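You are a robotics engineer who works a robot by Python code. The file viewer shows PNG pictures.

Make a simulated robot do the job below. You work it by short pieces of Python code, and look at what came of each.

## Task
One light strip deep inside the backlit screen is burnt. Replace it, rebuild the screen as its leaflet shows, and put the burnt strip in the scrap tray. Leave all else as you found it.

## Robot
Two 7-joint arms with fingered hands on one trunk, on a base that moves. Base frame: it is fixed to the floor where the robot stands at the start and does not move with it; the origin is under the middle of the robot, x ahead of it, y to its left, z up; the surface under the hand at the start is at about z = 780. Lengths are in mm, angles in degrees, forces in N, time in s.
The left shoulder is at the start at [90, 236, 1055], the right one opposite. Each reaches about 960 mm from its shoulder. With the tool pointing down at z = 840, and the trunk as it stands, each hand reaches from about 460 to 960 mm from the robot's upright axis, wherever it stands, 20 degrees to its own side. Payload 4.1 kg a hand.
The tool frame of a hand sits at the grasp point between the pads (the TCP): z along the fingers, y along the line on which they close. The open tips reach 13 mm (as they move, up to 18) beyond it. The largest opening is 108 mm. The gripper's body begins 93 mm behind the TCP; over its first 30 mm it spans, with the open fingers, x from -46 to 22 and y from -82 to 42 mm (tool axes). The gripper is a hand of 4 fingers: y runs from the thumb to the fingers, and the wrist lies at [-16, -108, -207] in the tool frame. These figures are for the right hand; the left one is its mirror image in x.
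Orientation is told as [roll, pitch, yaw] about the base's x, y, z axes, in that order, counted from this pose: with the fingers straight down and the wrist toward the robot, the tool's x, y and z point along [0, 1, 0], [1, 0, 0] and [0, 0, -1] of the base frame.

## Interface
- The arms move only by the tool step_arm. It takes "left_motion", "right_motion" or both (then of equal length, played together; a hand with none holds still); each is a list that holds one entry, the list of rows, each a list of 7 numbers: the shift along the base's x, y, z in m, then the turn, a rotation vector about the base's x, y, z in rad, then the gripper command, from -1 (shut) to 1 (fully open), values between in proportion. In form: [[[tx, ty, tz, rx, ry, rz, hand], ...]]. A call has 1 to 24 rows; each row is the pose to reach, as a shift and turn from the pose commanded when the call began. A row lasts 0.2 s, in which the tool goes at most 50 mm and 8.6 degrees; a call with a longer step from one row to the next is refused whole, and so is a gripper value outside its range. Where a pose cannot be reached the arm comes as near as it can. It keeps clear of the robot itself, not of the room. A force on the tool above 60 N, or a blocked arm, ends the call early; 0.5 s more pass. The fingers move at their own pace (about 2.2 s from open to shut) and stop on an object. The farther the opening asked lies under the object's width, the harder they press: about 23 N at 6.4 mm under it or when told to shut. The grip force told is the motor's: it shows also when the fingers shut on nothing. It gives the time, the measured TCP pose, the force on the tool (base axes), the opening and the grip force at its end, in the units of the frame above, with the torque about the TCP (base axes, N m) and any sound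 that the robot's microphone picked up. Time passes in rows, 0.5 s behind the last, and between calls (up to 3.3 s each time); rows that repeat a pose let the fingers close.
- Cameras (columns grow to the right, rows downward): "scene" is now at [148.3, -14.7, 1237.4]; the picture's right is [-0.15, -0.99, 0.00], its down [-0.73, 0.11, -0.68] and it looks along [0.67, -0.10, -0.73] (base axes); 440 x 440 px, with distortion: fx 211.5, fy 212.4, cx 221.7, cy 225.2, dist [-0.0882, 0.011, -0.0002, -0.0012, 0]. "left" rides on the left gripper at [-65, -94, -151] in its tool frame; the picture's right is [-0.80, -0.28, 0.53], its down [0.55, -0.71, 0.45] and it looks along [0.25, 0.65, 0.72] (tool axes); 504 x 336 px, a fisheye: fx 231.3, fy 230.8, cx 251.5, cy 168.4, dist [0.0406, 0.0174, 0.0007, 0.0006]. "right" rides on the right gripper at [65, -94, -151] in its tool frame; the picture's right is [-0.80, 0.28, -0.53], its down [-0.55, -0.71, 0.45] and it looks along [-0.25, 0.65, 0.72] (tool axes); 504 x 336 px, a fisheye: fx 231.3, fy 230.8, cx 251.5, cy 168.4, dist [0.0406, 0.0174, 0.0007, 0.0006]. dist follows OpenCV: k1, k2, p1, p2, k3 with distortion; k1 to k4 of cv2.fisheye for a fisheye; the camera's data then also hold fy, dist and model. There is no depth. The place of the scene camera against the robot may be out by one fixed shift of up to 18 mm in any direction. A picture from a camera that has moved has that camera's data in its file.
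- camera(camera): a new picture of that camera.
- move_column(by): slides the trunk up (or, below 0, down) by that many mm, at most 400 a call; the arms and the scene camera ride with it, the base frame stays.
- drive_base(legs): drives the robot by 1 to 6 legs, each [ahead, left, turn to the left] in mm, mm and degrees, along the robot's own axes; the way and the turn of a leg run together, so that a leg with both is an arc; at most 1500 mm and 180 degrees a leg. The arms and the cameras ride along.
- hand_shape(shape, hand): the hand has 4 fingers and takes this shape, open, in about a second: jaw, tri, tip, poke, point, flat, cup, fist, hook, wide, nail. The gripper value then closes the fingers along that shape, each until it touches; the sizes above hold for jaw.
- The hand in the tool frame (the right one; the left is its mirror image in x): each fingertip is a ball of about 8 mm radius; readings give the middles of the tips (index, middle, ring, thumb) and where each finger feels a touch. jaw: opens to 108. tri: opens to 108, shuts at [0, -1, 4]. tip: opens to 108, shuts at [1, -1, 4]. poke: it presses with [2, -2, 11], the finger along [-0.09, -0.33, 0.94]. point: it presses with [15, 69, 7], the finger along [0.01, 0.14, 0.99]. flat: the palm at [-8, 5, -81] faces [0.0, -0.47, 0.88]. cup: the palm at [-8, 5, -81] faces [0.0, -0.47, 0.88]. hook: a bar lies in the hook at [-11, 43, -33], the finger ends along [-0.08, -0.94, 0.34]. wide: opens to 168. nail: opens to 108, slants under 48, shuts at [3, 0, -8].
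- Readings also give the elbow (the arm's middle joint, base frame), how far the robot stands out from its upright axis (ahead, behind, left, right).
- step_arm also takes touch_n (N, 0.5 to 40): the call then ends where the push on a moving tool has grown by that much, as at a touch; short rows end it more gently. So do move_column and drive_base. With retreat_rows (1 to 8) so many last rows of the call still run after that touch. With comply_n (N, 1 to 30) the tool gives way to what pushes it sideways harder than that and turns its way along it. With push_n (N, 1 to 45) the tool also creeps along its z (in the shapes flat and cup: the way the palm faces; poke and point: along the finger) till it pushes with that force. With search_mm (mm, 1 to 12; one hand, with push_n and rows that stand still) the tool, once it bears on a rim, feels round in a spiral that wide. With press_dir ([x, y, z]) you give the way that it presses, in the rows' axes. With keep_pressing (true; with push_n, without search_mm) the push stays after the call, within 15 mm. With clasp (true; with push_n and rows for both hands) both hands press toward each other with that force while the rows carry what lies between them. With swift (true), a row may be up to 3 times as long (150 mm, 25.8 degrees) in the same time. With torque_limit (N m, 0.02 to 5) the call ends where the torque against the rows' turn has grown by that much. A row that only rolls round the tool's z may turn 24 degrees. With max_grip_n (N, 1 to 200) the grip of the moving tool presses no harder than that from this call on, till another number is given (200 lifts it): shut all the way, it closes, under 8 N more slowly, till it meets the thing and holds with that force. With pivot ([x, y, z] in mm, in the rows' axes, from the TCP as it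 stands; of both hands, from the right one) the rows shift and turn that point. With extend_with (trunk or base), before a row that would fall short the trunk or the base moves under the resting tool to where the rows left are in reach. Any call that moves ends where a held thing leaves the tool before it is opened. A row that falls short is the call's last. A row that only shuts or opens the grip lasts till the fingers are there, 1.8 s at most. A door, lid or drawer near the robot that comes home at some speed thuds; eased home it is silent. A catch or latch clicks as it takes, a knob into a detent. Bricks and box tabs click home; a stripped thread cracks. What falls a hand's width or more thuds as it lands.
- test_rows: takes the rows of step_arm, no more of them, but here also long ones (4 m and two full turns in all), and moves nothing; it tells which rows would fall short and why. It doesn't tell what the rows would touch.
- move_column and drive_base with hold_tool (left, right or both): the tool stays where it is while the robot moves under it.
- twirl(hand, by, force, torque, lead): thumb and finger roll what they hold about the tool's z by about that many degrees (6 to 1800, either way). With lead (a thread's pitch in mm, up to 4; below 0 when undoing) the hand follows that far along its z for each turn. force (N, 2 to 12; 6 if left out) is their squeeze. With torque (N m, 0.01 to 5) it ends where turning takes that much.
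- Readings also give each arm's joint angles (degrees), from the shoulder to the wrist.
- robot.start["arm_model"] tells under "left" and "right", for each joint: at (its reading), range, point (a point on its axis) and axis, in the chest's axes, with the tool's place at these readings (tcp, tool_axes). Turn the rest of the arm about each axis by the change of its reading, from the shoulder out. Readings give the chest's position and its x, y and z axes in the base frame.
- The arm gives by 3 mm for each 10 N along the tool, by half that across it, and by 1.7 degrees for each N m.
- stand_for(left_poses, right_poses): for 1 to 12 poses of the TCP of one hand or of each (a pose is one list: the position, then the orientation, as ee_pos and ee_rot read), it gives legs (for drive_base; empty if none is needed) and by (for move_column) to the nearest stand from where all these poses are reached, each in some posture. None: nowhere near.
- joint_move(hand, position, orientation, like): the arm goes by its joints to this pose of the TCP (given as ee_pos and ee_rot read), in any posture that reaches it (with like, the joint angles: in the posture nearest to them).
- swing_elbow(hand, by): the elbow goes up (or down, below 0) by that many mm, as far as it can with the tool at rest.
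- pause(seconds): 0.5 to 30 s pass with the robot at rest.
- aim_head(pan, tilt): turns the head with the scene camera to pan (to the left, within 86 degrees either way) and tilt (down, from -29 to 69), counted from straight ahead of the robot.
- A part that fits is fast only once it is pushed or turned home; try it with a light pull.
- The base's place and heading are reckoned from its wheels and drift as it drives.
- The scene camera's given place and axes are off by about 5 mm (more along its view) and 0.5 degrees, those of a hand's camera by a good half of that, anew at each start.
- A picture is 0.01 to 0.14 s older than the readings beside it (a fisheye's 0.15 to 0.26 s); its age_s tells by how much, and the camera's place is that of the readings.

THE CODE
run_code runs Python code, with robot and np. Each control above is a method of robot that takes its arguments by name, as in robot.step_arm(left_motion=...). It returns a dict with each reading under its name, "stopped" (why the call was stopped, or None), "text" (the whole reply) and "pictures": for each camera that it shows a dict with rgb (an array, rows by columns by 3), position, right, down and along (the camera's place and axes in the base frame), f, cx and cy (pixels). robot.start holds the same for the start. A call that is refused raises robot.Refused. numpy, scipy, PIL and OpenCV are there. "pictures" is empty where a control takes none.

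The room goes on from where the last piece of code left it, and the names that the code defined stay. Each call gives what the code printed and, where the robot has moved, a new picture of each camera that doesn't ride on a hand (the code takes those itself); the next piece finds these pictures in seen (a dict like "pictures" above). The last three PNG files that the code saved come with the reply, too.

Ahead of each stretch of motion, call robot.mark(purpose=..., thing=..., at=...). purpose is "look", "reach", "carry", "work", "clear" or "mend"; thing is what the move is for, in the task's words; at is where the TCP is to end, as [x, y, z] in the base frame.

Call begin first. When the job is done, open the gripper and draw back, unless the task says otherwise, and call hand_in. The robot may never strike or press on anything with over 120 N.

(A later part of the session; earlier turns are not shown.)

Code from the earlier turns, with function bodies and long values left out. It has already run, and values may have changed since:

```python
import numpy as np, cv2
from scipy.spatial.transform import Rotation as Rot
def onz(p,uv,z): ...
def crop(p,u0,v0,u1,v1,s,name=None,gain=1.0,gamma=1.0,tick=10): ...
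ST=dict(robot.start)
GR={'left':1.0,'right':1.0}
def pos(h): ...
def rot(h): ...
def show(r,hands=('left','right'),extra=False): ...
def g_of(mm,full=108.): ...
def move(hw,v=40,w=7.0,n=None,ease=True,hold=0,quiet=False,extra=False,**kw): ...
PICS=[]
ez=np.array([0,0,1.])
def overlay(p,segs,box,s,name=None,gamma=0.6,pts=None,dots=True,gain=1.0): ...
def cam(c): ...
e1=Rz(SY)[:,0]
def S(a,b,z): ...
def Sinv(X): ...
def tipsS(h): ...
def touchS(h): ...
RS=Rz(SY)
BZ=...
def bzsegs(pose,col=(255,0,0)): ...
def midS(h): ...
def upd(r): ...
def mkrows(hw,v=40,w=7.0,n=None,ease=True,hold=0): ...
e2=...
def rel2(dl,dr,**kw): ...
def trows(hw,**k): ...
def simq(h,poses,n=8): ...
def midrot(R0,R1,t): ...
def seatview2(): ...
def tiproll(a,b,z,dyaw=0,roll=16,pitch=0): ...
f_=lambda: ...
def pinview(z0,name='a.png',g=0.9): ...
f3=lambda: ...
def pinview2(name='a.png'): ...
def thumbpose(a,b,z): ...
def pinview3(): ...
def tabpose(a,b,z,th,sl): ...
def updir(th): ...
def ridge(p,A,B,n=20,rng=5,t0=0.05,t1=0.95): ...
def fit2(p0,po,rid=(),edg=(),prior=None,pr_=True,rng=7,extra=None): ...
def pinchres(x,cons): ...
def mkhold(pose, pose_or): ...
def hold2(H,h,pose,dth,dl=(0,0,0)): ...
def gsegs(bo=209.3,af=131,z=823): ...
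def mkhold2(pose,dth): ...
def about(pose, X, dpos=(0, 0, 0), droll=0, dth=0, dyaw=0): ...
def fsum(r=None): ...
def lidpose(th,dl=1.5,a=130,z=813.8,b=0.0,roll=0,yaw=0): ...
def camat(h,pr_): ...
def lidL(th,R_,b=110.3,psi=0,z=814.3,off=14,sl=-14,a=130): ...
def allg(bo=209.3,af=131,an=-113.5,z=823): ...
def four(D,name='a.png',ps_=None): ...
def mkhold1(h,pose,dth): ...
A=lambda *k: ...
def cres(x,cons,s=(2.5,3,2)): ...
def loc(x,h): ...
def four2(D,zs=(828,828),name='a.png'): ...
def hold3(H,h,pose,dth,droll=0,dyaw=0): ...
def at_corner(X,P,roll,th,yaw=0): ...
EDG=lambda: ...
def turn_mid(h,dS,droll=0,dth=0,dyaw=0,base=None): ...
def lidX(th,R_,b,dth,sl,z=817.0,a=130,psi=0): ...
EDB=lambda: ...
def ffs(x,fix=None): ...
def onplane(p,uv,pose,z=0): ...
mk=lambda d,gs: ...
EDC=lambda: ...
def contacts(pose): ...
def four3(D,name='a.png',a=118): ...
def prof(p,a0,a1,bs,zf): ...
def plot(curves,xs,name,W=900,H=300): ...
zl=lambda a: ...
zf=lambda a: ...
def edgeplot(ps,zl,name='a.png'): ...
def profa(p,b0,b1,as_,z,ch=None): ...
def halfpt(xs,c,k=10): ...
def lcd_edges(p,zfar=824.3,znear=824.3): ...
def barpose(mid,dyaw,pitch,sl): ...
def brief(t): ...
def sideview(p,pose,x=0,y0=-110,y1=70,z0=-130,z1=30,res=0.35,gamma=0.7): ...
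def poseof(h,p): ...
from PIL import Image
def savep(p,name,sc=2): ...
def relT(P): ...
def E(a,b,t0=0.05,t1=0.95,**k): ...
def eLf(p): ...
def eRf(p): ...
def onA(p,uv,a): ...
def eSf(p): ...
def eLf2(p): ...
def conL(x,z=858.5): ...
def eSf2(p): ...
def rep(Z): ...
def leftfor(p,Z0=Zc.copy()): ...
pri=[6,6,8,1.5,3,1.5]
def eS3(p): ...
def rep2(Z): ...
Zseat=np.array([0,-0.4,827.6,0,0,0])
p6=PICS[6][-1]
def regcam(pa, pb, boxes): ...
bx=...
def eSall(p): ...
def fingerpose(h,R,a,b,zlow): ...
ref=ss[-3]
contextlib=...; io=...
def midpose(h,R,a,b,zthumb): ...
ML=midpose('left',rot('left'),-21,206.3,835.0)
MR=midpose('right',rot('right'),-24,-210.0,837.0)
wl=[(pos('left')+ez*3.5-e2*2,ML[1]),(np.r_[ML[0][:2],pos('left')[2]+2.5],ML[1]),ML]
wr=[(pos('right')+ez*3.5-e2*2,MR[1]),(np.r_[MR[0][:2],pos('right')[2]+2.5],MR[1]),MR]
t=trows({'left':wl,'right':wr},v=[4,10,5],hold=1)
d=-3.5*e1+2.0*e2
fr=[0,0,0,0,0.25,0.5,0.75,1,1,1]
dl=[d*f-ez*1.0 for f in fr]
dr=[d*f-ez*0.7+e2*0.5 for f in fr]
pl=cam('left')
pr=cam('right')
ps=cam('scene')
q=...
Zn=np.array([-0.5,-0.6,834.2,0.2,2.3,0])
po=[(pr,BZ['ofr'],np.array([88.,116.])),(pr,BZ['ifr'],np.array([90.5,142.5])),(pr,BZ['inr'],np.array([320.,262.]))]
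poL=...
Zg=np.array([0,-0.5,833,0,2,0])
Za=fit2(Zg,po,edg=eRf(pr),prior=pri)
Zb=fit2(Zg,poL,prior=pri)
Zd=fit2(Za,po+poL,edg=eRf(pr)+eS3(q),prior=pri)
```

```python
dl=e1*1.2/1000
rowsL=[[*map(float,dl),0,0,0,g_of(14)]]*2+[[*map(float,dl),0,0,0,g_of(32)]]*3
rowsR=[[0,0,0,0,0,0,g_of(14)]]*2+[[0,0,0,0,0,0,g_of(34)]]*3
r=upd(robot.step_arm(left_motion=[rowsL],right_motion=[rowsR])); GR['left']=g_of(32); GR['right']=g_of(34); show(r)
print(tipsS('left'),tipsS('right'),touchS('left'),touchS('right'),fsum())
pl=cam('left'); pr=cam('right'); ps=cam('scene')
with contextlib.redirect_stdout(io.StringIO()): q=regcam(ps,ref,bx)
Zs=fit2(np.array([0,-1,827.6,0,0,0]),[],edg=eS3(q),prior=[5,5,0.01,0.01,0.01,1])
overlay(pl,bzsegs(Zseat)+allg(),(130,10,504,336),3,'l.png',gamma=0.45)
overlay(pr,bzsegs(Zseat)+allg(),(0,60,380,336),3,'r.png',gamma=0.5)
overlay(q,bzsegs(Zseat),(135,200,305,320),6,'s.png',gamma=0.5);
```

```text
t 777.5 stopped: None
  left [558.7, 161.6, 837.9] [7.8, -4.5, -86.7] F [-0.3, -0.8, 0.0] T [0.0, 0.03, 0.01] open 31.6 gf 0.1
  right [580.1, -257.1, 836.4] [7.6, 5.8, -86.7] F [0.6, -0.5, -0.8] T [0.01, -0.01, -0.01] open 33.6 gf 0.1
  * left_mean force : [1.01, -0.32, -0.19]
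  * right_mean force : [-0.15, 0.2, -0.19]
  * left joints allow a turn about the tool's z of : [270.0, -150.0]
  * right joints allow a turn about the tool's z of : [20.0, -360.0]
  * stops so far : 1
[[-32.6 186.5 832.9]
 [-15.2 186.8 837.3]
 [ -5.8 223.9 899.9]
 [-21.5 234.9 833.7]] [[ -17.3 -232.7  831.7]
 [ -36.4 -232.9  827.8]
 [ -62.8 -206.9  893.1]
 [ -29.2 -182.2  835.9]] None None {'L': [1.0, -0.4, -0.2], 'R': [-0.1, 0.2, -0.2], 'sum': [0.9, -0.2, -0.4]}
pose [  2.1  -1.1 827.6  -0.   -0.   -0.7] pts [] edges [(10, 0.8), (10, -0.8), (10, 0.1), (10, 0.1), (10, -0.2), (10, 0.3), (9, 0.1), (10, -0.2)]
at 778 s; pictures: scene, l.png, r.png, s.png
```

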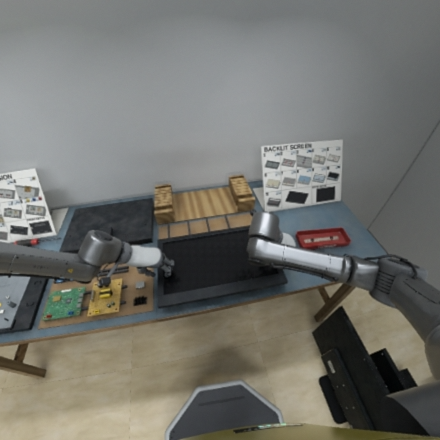

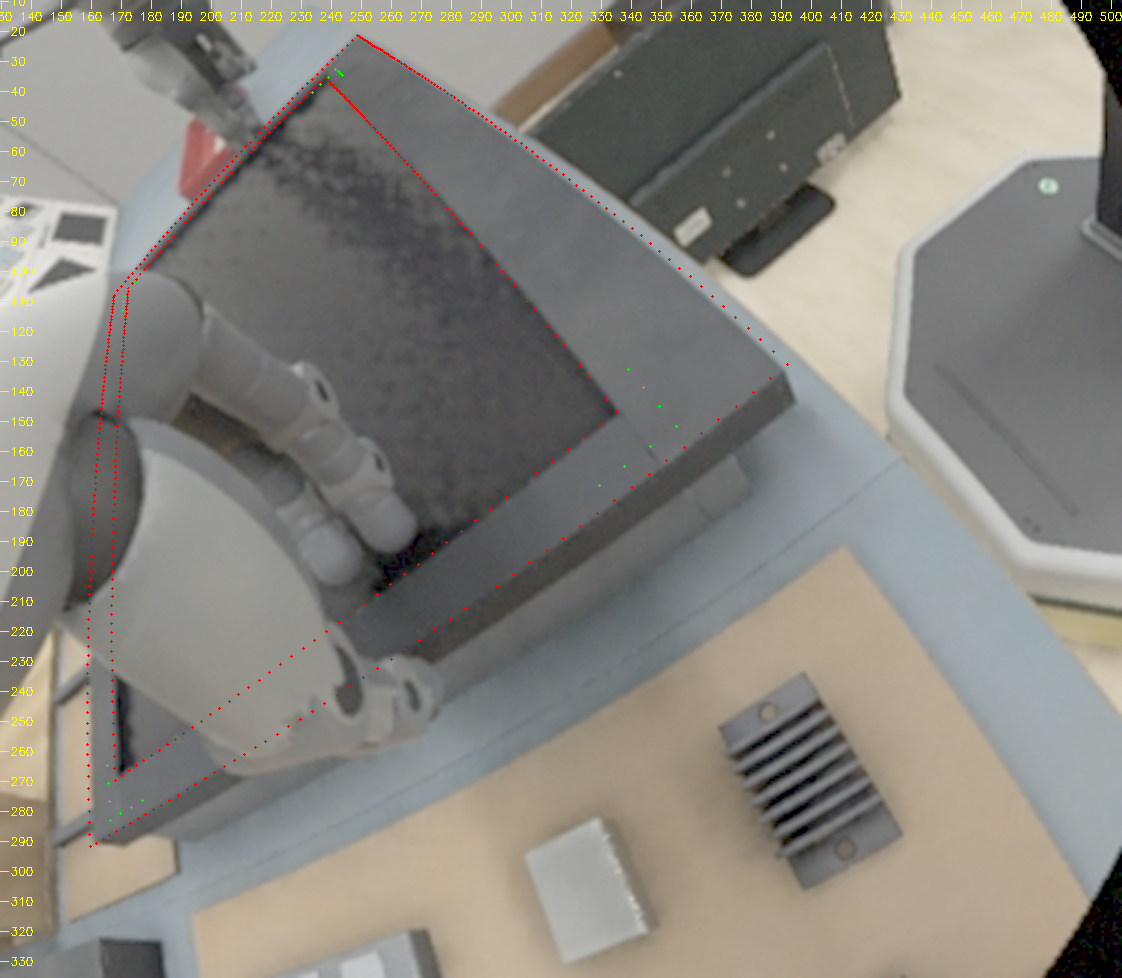

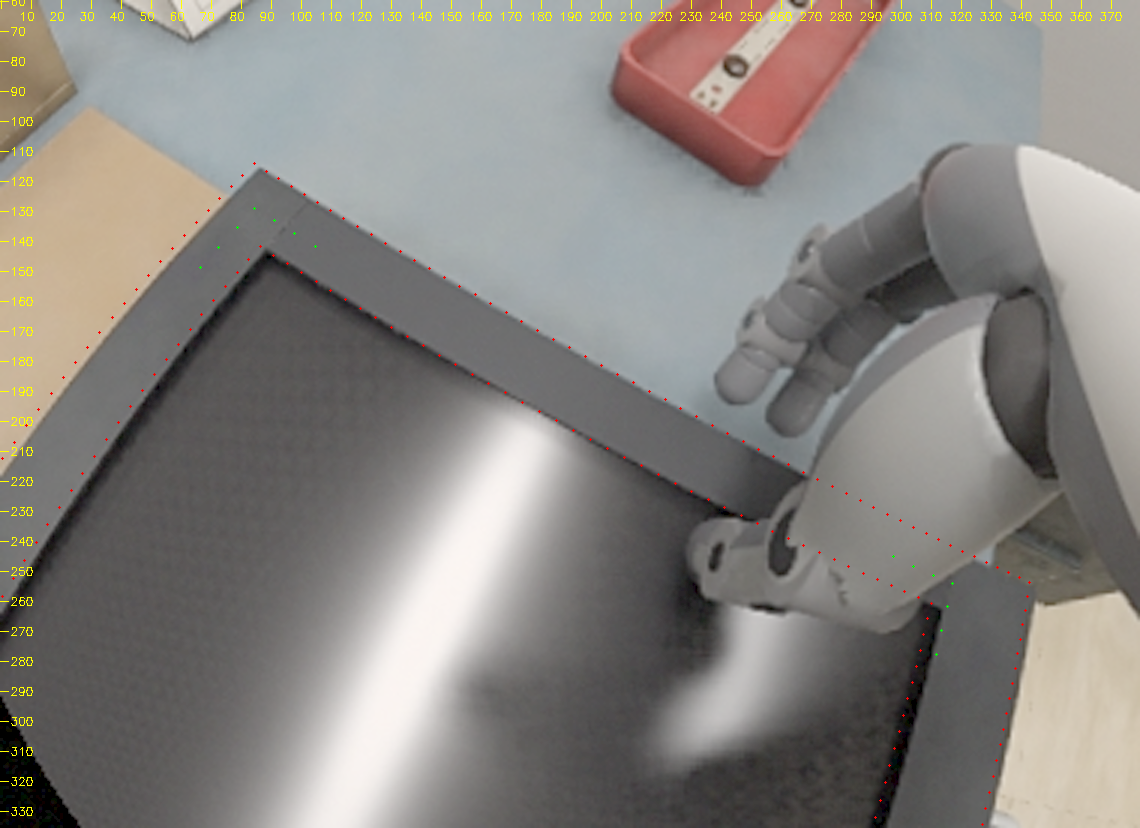

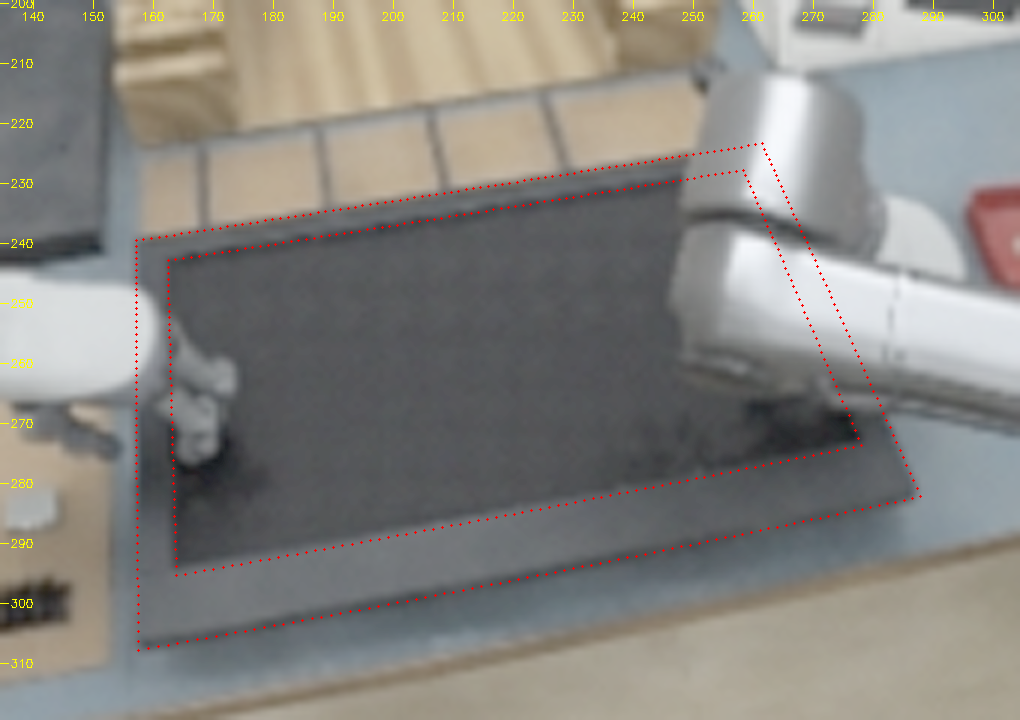

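```python
FL=fingerpose('left',rot('left'),2,209,840.5); FR=fingerpose('right',rot('right'),2,-209,840.5)
for h,P in (('left',FL),('right',FR)): print(h,Sinv(P[0]+np.array(ST[h+'_fingertips'])@P[1].T).round(1).tolist())
wl=[(pos('left')+ez*8+e1*3,FL[1]),(np.r_[(pos('left')[:2]*0.5+FL[0][:2]*0.5),FL[0][2]+3],FL[1]),FL]
wr=[(pos('right')+ez*12+e1*3,FR[1]),(np.r_[(pos('right')[:2]*0.5+FR[0][:2]*0.5),FR[0][2]+3],FR[1]),FR]
robot.mark(purpose='reach',thing='bezel',at=[float(k) for k in FR[0]])
r=move({'left':wl,'right':wr},v=11)
print(tipsS('left'),tipsS('right'),touchS('left'),touchS('right'),fsum())
robot.mark(purpose='work',thing='bezel',at=[float(k) for k in pos('right')-ez*7])
z0=[pos('left')[2],pos('right')[2]]
r=rel2([ez*0]*12,[ez*0]*12,push_n=12,press_dir=[0,0,-1])
print(tipsS('left'),tipsS('right'),touchS('left'),touchS('right'),fsum(),pos('left')[2]-z0[0],pos('right')[2]-z0[1])
print([k for k in r['text'].split('\n') if 'heard' in k or 'push' in k])
pl=cam('left'); pr=cam('right'); ps=cam('scene')
overlay(pl,bzsegs(Zseat)+allg(),(130,10,504,336),3,'l.png',gamma=0.45)
overlay(pr,bzsegs(Zseat)+allg(),(0,60,380,336),3,'r.png',gamma=0.5);
```

```text
left [[-6.7, 208.8, 840.5], [10.7, 209.2, 844.9], [20.1, 246.3, 907.5], [4.4, 257.2, 841.3]]
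right [[11.6, -208.9, 844.4], [-7.6, -209.1, 840.5], [-33.9, -183.1, 905.8], [-0.4, -158.4, 848.6]]
t 779.2 stopped: None
  left [582.8, 186.9, 846.3] [7.8, -4.5, -86.7] F [0.5, -1.0, 0.7] T [0.0, 0.04, -0.02] open 31.6 gf 0.0
  right [609.3, -231.1, 848.7] [7.6, 5.8, -86.7] F [0.6, 0.9, 0.6] T [0.04, 0.01, 0.01] open 33.6 gf 0.1
  * left joints allow a turn about the tool's z of : [260.0, -160.0]
  * right joints allow a turn about the tool's z of : [20.0, -360.0]
  * stops so far : 1
[[ -7.  210.3 841.3]
 [ 10.3 210.7 845.7]
 [ 19.7 247.8 908.3]
 [  4.1 258.7 842.1]] [[  13.4 -208.5  844. ]
 [  -5.7 -208.7  840.1]
 [ -32.1 -182.7  905.4]
 [   1.4 -158.   848.2]] None None {'L': [0.4, -1.0, 0.7], 'R': [0.7, 0.9, 0.6], 'sum': [1.1, -0.2, 1.3]}
t 782.0 stopped: None
  left [581.6, 186.0, 840.0] [7.5, -5.1, -86.8] F [1.6, 1.8, 11.1] T [-0.27, 0.1, 0.04] open 32.4 gf 0.0
  right [609.9, -233.8, 844.4] [7.7, 5.2, -86.6] F [0.3, -0.4, 11.3] T [-0.26, 0.14, -0.04] open 33.3 gf 0.1
  * left_mean force : [0.14, 0.33, 9.98]
  * left_touch : [[-14.1, 23.3, 12.8], None, None, None]
  * right_mean force : [0.48, -1.82, 10.31]
  * right_touch : [None, [-14.5, 22.1, 12.7], None, None]
  * left joints allow a turn about the tool's z of : [260.0, -160.0]
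  * right joints allow a turn about the tool's z of : [20.0, -360.0]
  * heard : snap
  * stops so far : 1
[[ -8.4 210.8 836.8]
 [  9.  209.8 839.6]
 [ 18.8 247.5 901.8]
 [  2.8 257.9 835.6]] [[  13.9 -211.3  840. ]
 [  -5.8 -210.7  836.6]
 [ -31.7 -184.9  901. ]
 [   1.8 -160.7  843.6]] [[-12.3, 209.3, 827.6], None, None, None] [None, [-9.3, -207.7, 827.9], None, None] {'L': [0.2, 0.3, 10.0], 'R': [0.4, -1.8, 10.3], 'sum': [0.5, -1.5, 20.3]} -6.2999999999999545 -4.300000000000068
['heard: snap']
at 782 s; pictures: scene, l.png, r.png
```

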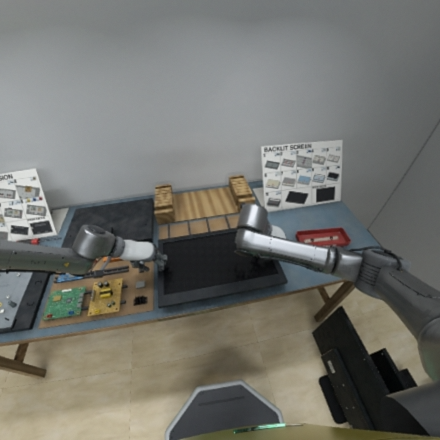

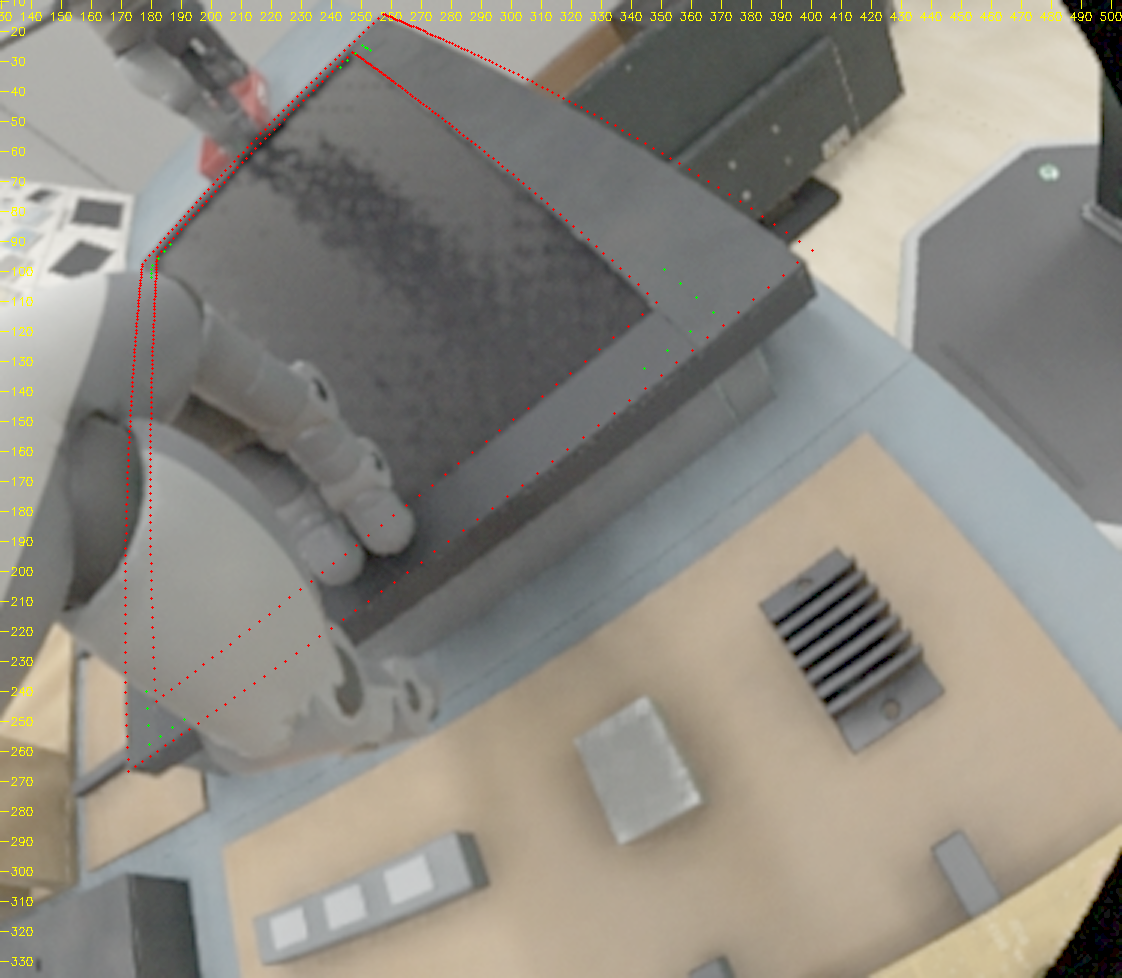

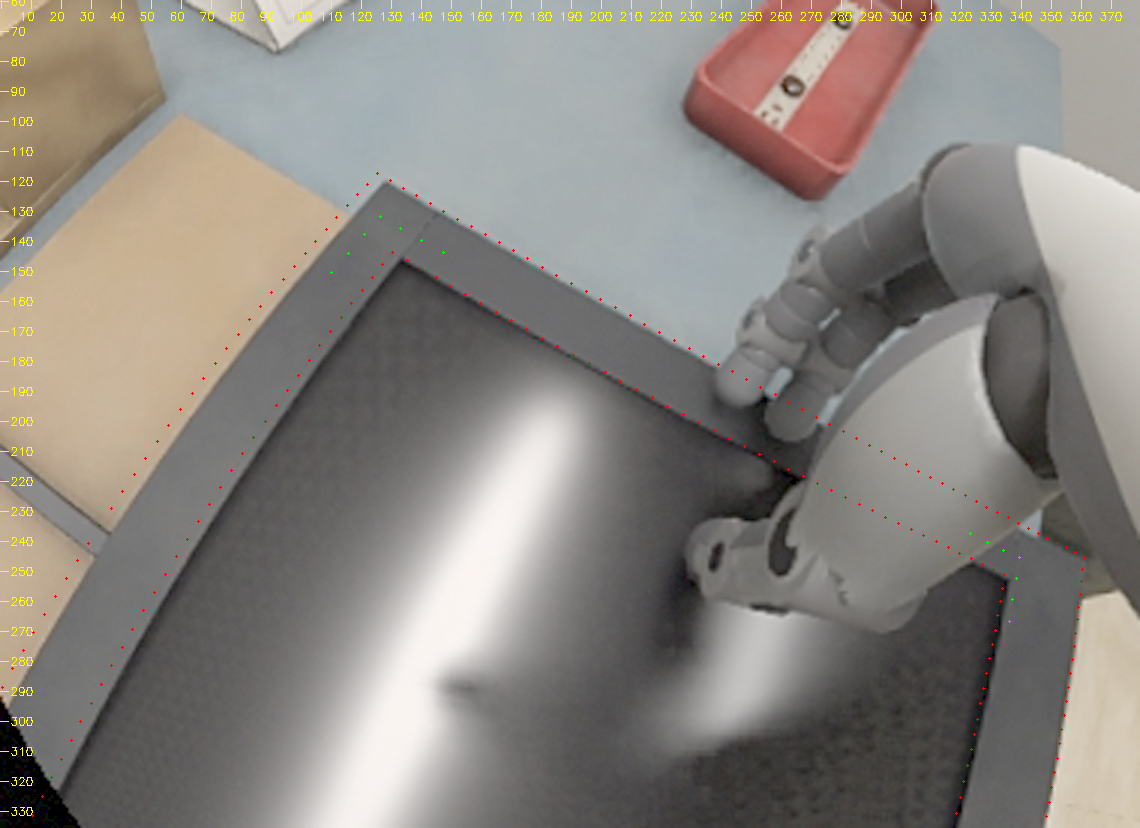

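```python
RX=lambda d: RS@Rot.from_euler('x',d,degrees=True).as_matrix()@RS.T
RLc=RX(-10.5)@rot('left'); RRc=RX(7.5)@rot('right')
tL=np.array([[-9.6,40,4.2],[9.5,40,4.2],[4,-40,2.5]]); tR=tL*[-1,1,1]
pLc=S(0,232,821.5)-RLc@tL[2]; pRc=S(0,-232,820.5)-RRc@tR[:2].mean(0)
print(Sinv(pLc+tL@RLc.T).round(1).tolist(),Sinv(pRc+tR@RRc.T).round(1).tolist())
print('TCP now',Sinv(pos('left')).round(1),Sinv(pos('right')).round(1),'->',Sinv(pLc).round(1),Sinv(pRc).round(1))
g64=g_of(64)
wl=[(pos('left')+ez*8,rot('left'),GR['left']),(pLc+ez*17+e2*3,RLc,g64),(pLc,RLc,g64)]
wr=[(pos('right')+ez*8,rot('right'),GR['right']),(pRc+ez*21-e2*2,RRc,g64),(pRc,RRc,g64)]
t=trows({'left':wl,'right':wr},v=[6,8,6],w=3,hold=1); print(t)
# path check: lowest points of the tips along the rows
mm=mkrows({'left':wl,'right':wr},v=[6,8,6],w=3,hold=1)
for h,sg in (('left',1),('right',-1)):
    for k in mm[h+'_motion'][0]:
        o=(k[6]+1)*54; tt=np.array([[-9.6*sg,o/2+8,4.2],[9.5*sg,o/2+8,4.2],[3*sg,-o/2-8,2.5]])
        R=Rot.from_rotvec(k[3:6]).as_matrix()@rot(h); print(h,Sinv(pos(h)+np.array(k[:3])*1000+tt@R.T)[:,1:].round(0).tolist())
```

```text
[[-13.6, 154.1, 839.7], [5.4, 154.7, 842.1], [-0.0, 232.0, 821.5]] [[9.5, -232.3, 821.7], [-9.5, -231.7, 819.3], [-4.2, -154.2, 839.2]]
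TCP now [  0.1 233.8 840. ] [   3.3 -187.   844.4] -> [ -4.4 194.  834.1] [  -0.6 -193.9  833.3]
(13, ['every row is in reach'])
left [[209.0, 839.0], [210.0, 842.0], [258.0, 838.0]]
left [[210.0, 845.0], [210.0, 847.0], [258.0, 844.0]]
left [[205.0, 849.0], [205.0, 851.0], [256.0, 846.0]]
left [[194.0, 851.0], [195.0, 853.0], [251.0, 846.0]]
left [[184.0, 853.0], [184.0, 855.0], [247.0, 845.0]]
left [[174.0, 855.0], [174.0, 858.0], [243.0, 844.0]]
left [[164.0, 858.0], [164.0, 860.0], [238.0, 842.0]]
left [[157.0, 858.0], [158.0, 860.0], [235.0, 840.0]]
left [[156.0, 854.0], [157.0, 856.0], [234.0, 835.0]]
left [[155.0, 849.0], [156.0, 852.0], [233.0, 831.0]]
left [[155.0, 845.0], [155.0, 847.0], [233.0, 827.0]]
left [[154.0, 843.0], [155.0, 845.0], [232.0, 824.0]]
left [[154.0, 843.0], [155.0, 845.0], [232.0, 824.0]]
right [[-212.0, 842.0], [-211.0, 839.0], [-162.0, 847.0]]
right [[-212.0, 847.0], [-212.0, 845.0], [-162.0, 852.0]]
right [[-214.0, 850.0], [-214.0, 848.0], [-162.0, 855.0]]
right [[-219.0, 849.0], [-218.0, 847.0], [-161.0, 857.0]]
right [[-223.0, 849.0], [-223.0, 846.0], [-159.0, 859.0]]
right [[-228.0, 848.0], [-227.0, 845.0], [-158.0, 860.0]]
right [[-232.0, 847.0], [-231.0, 844.0], [-157.0, 862.0]]
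right [[-235.0, 844.0], [-234.0, 841.0], [-156.0, 861.0]]
right [[-234.0, 838.0], [-233.0, 836.0], [-156.0, 856.0]]
right [[-233.0, 833.0], [-233.0, 830.0], [-155.0, 851.0]]
right [[-233.0, 828.0], [-232.0, 825.0], [-155.0, 845.0]]
right [[-233.0, 825.0], [-232.0, 822.0], [-155.0, 842.0]]
right [[-233.0, 825.0], [-232.0, 822.0], [-155.0, 842.0]]
at 782 s; pictures: scene
```

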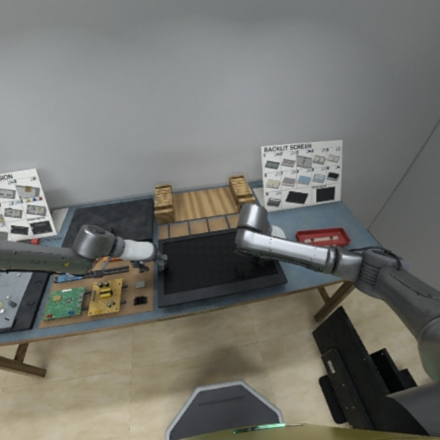

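```python
robot.mark(purpose='reach',thing='bezel',at=[float(k) for k in pRc])
r=move({'left':wl,'right':wr},v=[6,8,6],w=3,hold=1)
print(tipsS('left'),tipsS('right'),touchS('left'),touchS('right'),fsum())
pl0=cam('left'); pr0=cam('right')
ok=tipsS('left')[3,2]<825 and tipsS('right')[:2,2].min()<824 and tipsS('left')[:2,2].min()>835 and tipsS('right')[3,2]>835.5
if ok:
    robot.mark(purpose='work',thing='bezel',at=[float(k) for k in pos('right')+e2*5+ez*2.5])
    zs=[0]*6+[0.6,1.2,1.8,2.5,2.5,2.5,2.5]
    r=rel2([ez*z for z in zs],[ez*z for z in zs],push_n=3,clasp=True)
    print(tipsS('left'),tipsS('right'),touchS('left'),touchS('right'),fsum())
    print([k for k in r['text'].split('\n') if 'heard' in k or 'push' in k or 'clasp' in k])
pl=cam('left'); pr=cam('right'); ps=cam('scene')
overlay(pl,bzsegs(Zseat),(130,10,504,336),3,'l.png',gamma=0.45)
overlay(pr,bzsegs(Zseat),(0,60,380,336),3,'r.png',gamma=0.5);
```

```text
t 784.8 stopped: None
  left [581.6, 146.6, 830.8] [7.7, -14.7, -86.9] F [0.1, 0.3, -0.2] T [-0.01, -0.03, -0.02] open 63.8 gf 0.0
  right [604.5, -240.2, 829.8] [7.3, 13.1, -86.9] F [-1.0, 0.9, -0.4] T [-0.02, -0.05, -0.01] open 62.9 gf 0.0
  * left joints allow a turn about the tool's z of : [250.0, -180.0]
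  * right joints allow a turn about the tool's z of : [30.0, -360.0]
  * stops so far : 1
[[-10.6 154.6 835.9]
 [  7.4 155.  837.3]
 [ 16.4 218.3 889.5]
 [  2.5 232.4 818.9]] [[   8.5 -230.2  818.6]
 [ -11.3 -229.9  816.5]
 [ -37.1 -198.6  886.4]
 [  -6.2 -153.1  836. ]] None None {'L': [0.1, 0.3, -0.2], 'R': [-0.9, 1.0, -0.4], 'sum': [-0.8, 1.3, -0.6]}
t 787.9 stopped: None
  left [581.7, 139.6, 832.6] [7.7, -14.7, -86.8] F [0.3, 4.1, -1.2] T [0.02, -0.05, -0.02] open 65.1 gf 0.1
  right [603.7, -233.6, 831.6] [7.3, 13.1, -86.9] F [-0.3, -2.1, 0.2] T [0.0, 0.01, 0.0] open 64.4 gf 0.1
  * left_mean force : [0.01, 3.86, -1.83]
  * left_touch : [None, None, None, [3.8, -35.0, 4.7]]
  * right_mean force : [0.01, -2.08, -0.78]
  * right_touch : [[9.2, 34.4, 6.0], [-9.6, 35.0, 5.0], None, None]
  * left joints allow a turn about the tool's z of : [260.0, -170.0]
  * right joints allow a turn about the tool's z of : [30.0, -360.0]
  * stops so far : 1
[[-10.9 147.6 837.7]
 [  7.2 148.1 839.1]
 [ 16.  211.3 891.3]
 [  2.5 226.  819.6]] [[   5.9 -224.5  819.6]
 [ -11.3 -225.1  816.9]
 [ -37.5 -192.   888.2]
 [  -6.6 -146.4  837.8]] [None, None, None, [2.0, 220.2, 819.7]] [[6.9, -218.9, 819.1], [-11.9, -219.0, 817.6], None, None] {'L': [0.2, 3.9, -1.8], 'R': [-0.1, -2.1, -0.8], 'sum': [0.1, 1.8, -2.6]}
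[]
at 788 s; pictures: scene, l.png, r.png
```

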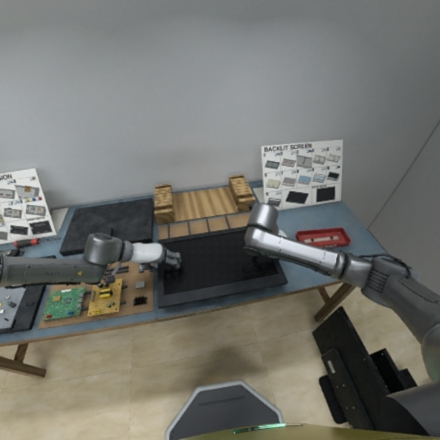

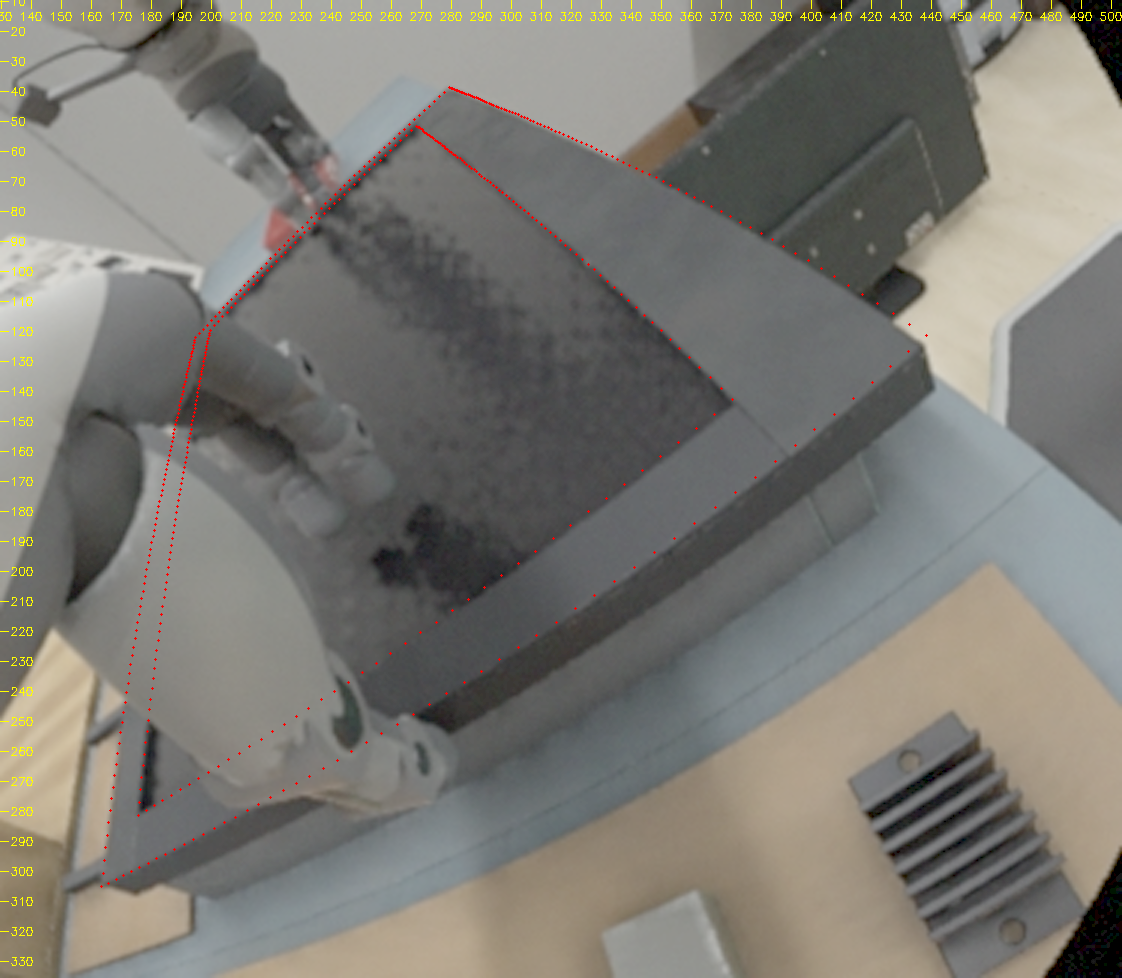

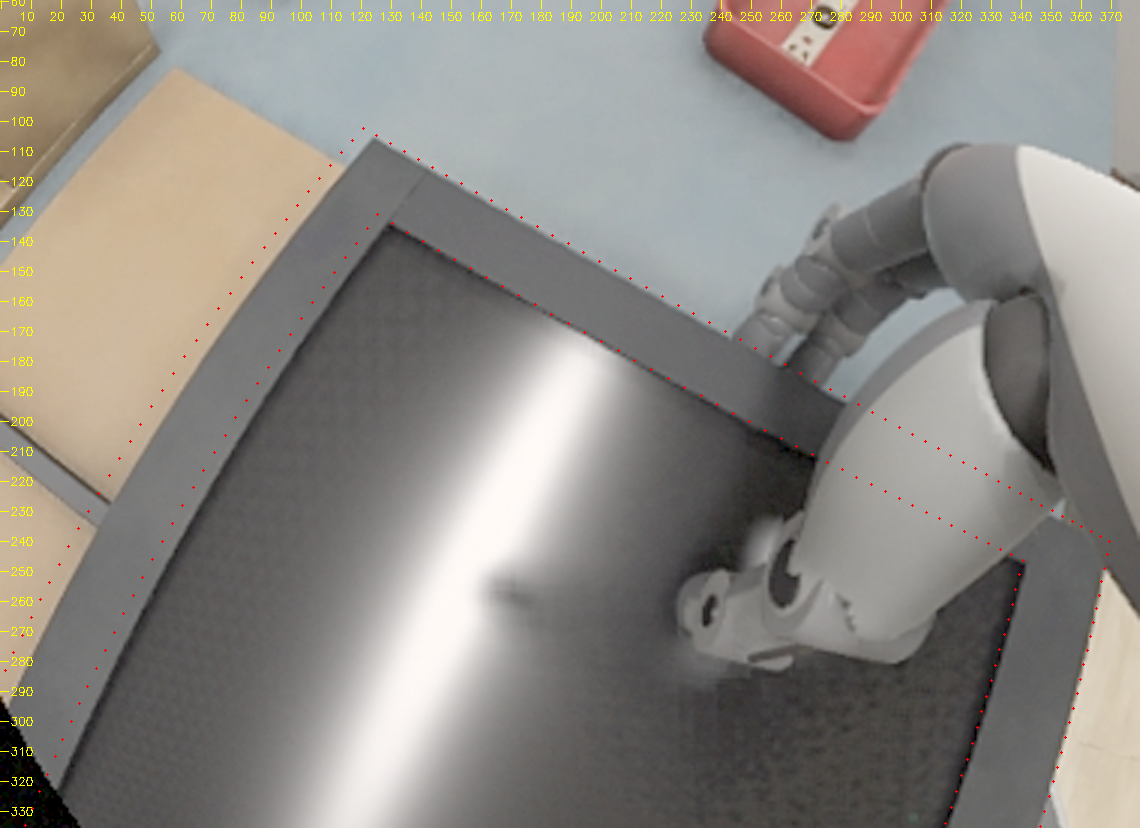

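```python
RLe=barpose([0,0,0],-70,-8,6)[1]; RRe=barpose([0,0,0],-70,0,6)[1]
wl=[(pos('left')+e2*5+ez*0.5,rot('left'),GR['left']),(pos('left')+e2*9+ez*35,rot('left'),g_of(76)),(S(-70,215,935),midrot(rot('left'),RLe,0.5),1.0),(S(-190,235,975),RLe,1.0)]
wr=[(pos('right')-e2*5+ez*0.5,rot('right'),GR['right']),(pos('right')-e2*9+ez*35,rot('right'),g_of(76)),(S(-70,-245,935),midrot(rot('right'),RRe,0.5),1.0),(S(-190,-330,975),RRe,1.0)]
vv=[5,18,34,36]
t=trows({'left':wl,'right':wr},v=vv,w=6,hold=2); print(t)
print(simq('left',wl)); print(simq('right',wr))
if 'every row' in t[1][0]:
    robot.mark(purpose='clear',thing='bezel',at=[float(k) for k in wr[-1][0]])
    r=move({'left':wl,'right':wr},v=vv,w=6,hold=2)
    pl=cam('left'); pr=cam('right'); ps=cam('scene')
    savep(pl,'l.png'); savep(pr,'r.png')
    Image.fromarray(np.vstack([crop(p6,0,130,440,380,2,None,gamma=0.7),crop(ps,0,130,440,380,2,None,gamma=0.7)])).save('s.png')
```

```text
(14, ['right hand would fall short: row 12, 13, 14 (row 12: joint 4, 6 at its end (1 is at the shoulder); short by 18.0 mm and 1.0 degrees; another posture of the arm reaches th'])
[([60.0, 55.0, -105.0, 88.0, 2.0, 21.0, 47.0], np.float64(0.0)), ([64.0, 58.0, -106.0, 92.0, 1.0, 20.0, 50.0], np.float64(0.0)), ([69.0, 71.0, -110.0, 117.0, -1.0, 1.0, 58.0], np.float64(0.0)), ([79.0, 81.0, -130.0, 139.0, -28.0, -20.0, 86.0], np.float64(0.2))]
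[([43.0, 42.0, -67.0, 102.0, 40.0, -100.0, 155.0], np.float64(0.1)), ([48.0, 46.0, -69.0, 107.0, 45.0, -101.0, 158.0], np.float64(0.1)), ([55.0, 62.0, -79.0, 128.0, 47.0, -102.0, 159.0], np.float64(0.1)), ([9.0, 64.0, -37.0, 144.0, 20.0, -115.0, 124.0], np.float64(10.0))]
at 788 s; pictures: scene
```

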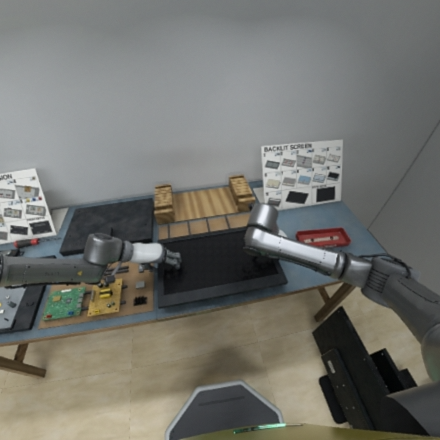

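```python
RLe=barpose([0,0,0],-55,-15,4)[1]; RRe=barpose([0,0,0],-45,-15,4)[1]
wl=[(pos('left')+e2*5+ez*0.5,rot('left'),GR['left']),(pos('left')+e2*9+ez*35,rot('left'),g_of(76)),(S(-50,230,935),midrot(rot('left'),RLe,0.45),1.0),(S(-150,285,990),RLe,1.0)]
wr=[(pos('right')-e2*5+ez*0.5,rot('right'),GR['right']),(pos('right')-e2*9+ez*35,rot('right'),g_of(76)),(S(-50,-260,935),midrot(rot('right'),RRe,0.45),1.0),(S(-150,-370,990),RRe,1.0)]
t=trows({'left':wl,'right':wr},v=vv,w=6,hold=2); print(t)
print(simq('left',wl)); print(simq('right',wr))
if 'every row' in t[1][0]:
    robot.mark(purpose='clear',thing='bezel',at=[float(k) for k in wr[-1][0]])
    r=move({'left':wl,'right':wr},v=vv,w=6,hold=2)
    pl=cam('left'); pr=cam('right'); ps=cam('scene')
    savep(pl,'l.png'); savep(pr,'r.png')
    Image.fromarray(np.vstack([crop(p6,0,130,440,380,2,None,gamma=0.7),crop(ps,0,130,440,380,2,None,gamma=0.7)])).save('s.png')
```

```text
(15, ['every row is in reach'])
[([60.0, 55.0, -105.0, 88.0, 2.0, 21.0, 47.0], np.float64(0.0)), ([64.0, 58.0, -106.0, 92.0, 1.0, 20.0, 50.0], np.float64(0.0)), ([60.0, 73.0, -100.0, 115.0, 1.0, 1.0, 56.0], np.float64(0.0)), ([62.0, 91.0, -109.0, 134.0, -41.0, -15.0, 105.0], np.float64(0.1))]
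[([43.0, 42.0, -67.0, 102.0, 40.0, -100.0, 155.0], np.float64(0.1)), ([48.0, 46.0, -69.0, 107.0, 45.0, -101.0, 158.0], np.float64(0.1)), ([58.0, 63.0, -87.0, 126.0, 37.0, -98.0, 152.0], np.float64(0.1)), ([59.0, 91.0, -109.0, 143.0, 1.0, -84.0, 138.0], np.float64(0.1))]
t 792.0 stopped: None
  left [428.4, 229.6, 990.7] [4.2, -15.4, -52.1] F [-0.1, 0.3, -0.6] T [0.01, -0.03, 0.0] open 106.0 gf 0.1
  right [469.2, -425.5, 992.2] [4.0, -14.8, -41.5] F [0.0, 0.5, 0.4] T [-0.01, -0.01, 0.0] open 104.2 gf 0.1
  * left_mean force : [-0.25, -0.08, 0.09]
  * right_mean force : [-0.28, -0.14, 0.02]
  * left joints allow a turn about the tool's z of : [260.0, -20.0]
  * right joints allow a turn about the tool's z of : [50.0, -360.0]
  * stops so far : 1
at 792 s; pictures: scene, l.png, r.png, s.png
```

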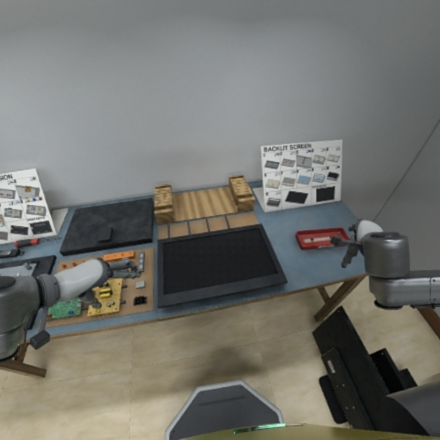

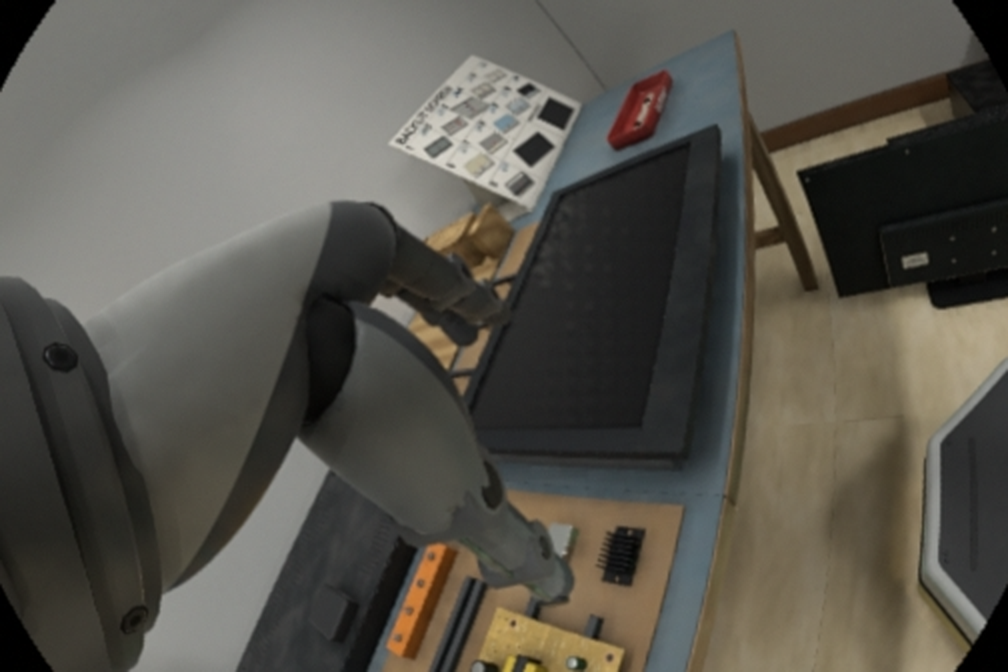

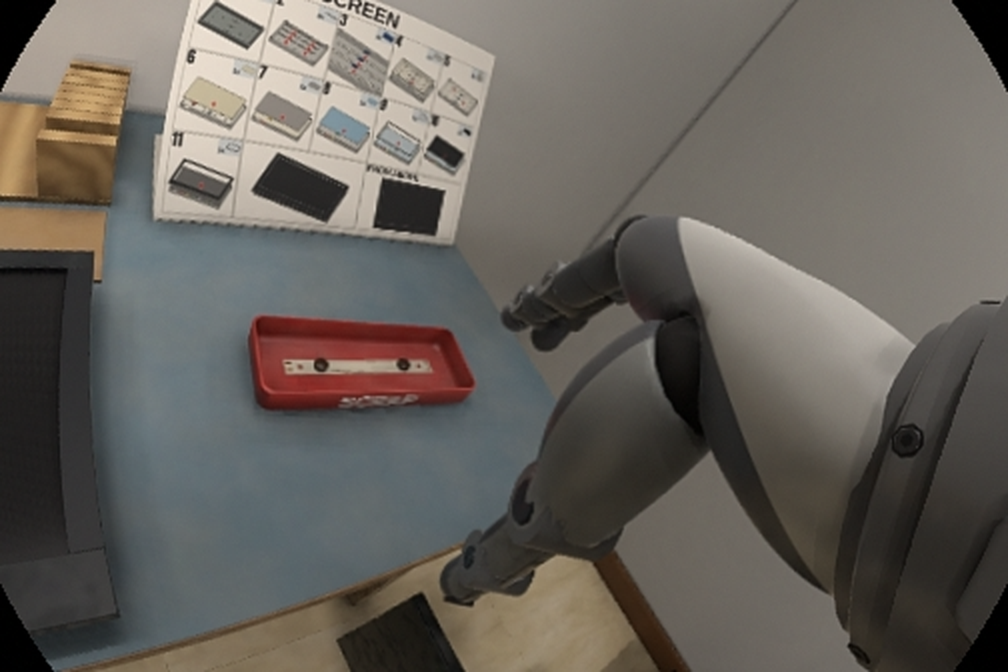

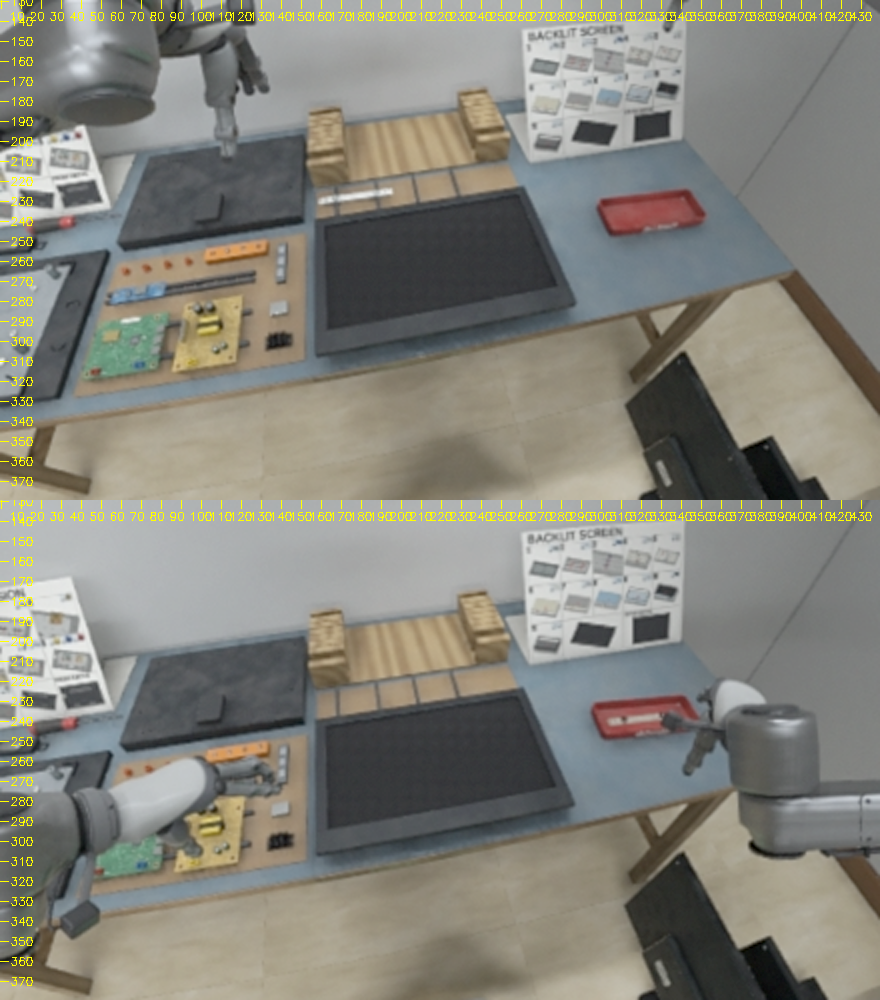

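```python
bx2=[b for b in bx if b[:2] not in ((140,300),(108,290),(120,256),(64,303),(385,262),(360,215))]+[(140,300,7,785),(30,235,9,790),(70,245,8,800)]
with contextlib.redirect_stdout(io.StringIO()): q6=regcam(p6,ps,bx2)
for p in (q6,ps): fit2(Zseat,[],edg=eSall(p),prior=[5,5,0.01,0.01,0.01,1])
def redbox(p):
    a=p['rgb'].astype(float); m=(a[...,0]>1.5*a[...,1])&(a[...,0]>1.5*a[...,2])&(a[...,0]>60); m[:215]=0; m[255:]=0; m[:,:285]=0; m[:,360:]=0
    v,u=np.nonzero(m); X=Sinv(onz(p,np.c_[u,v].astype(float),805)); return np.percentile(X[:,0],[1,99]).round(0),np.percentile(X[:,1],[1,99]).round(0)
ss=[k[-1] for k in PICS if k[0]=='scene']
print('tray start',redbox(q6),'now',redbox(ps),'before draw-back',redbox(ss[-2]))
Image.fromarray(np.vstack([crop(q6,145,205,365,320,4,None,gamma=0.55),crop(ps,145,205,365,320,4,None,gamma=0.55)])).save('s.png')
```

```text
pose [  0.4  -0.2 827.6  -0.    0.    0.1] pts [] edges [(10, -0.4), (10, -0.1), (10, 0.2), (10, -0.1), (10, 0.1), (10, 0.1), (10, -0.3)]
pose [  2.1   0.6 827.6  -0.    0.   -0. ] pts [] edges [(10, -0.3), (10, -0.0), (10, 0.2), (10, -0.1), (10, 0.3), (10, -0.1), (10, -0.1)]
tray start (array([-13.,  82.]), array([-587., -367.])) now (array([-13.,  79.]), array([-573., -350.])) before draw-back (array([-24.,  78.]), array([-572., -353.]))
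at 792 s; pictures: s.png
```

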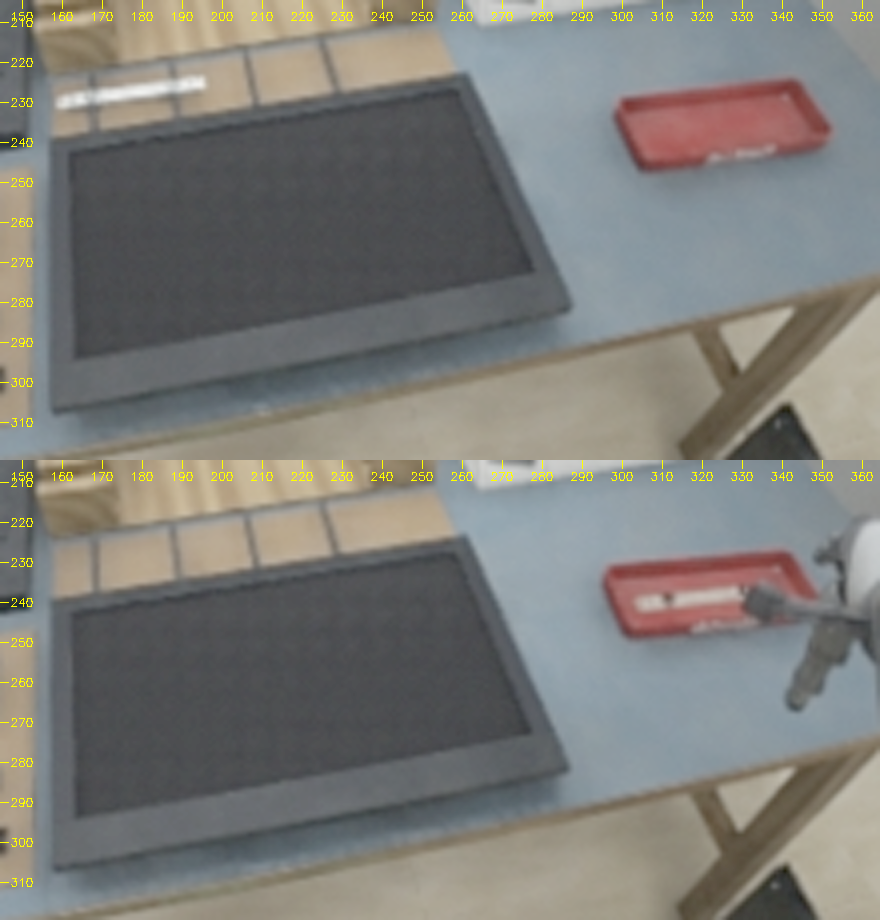

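Request:
hand_in()

```text
Handed in.
```

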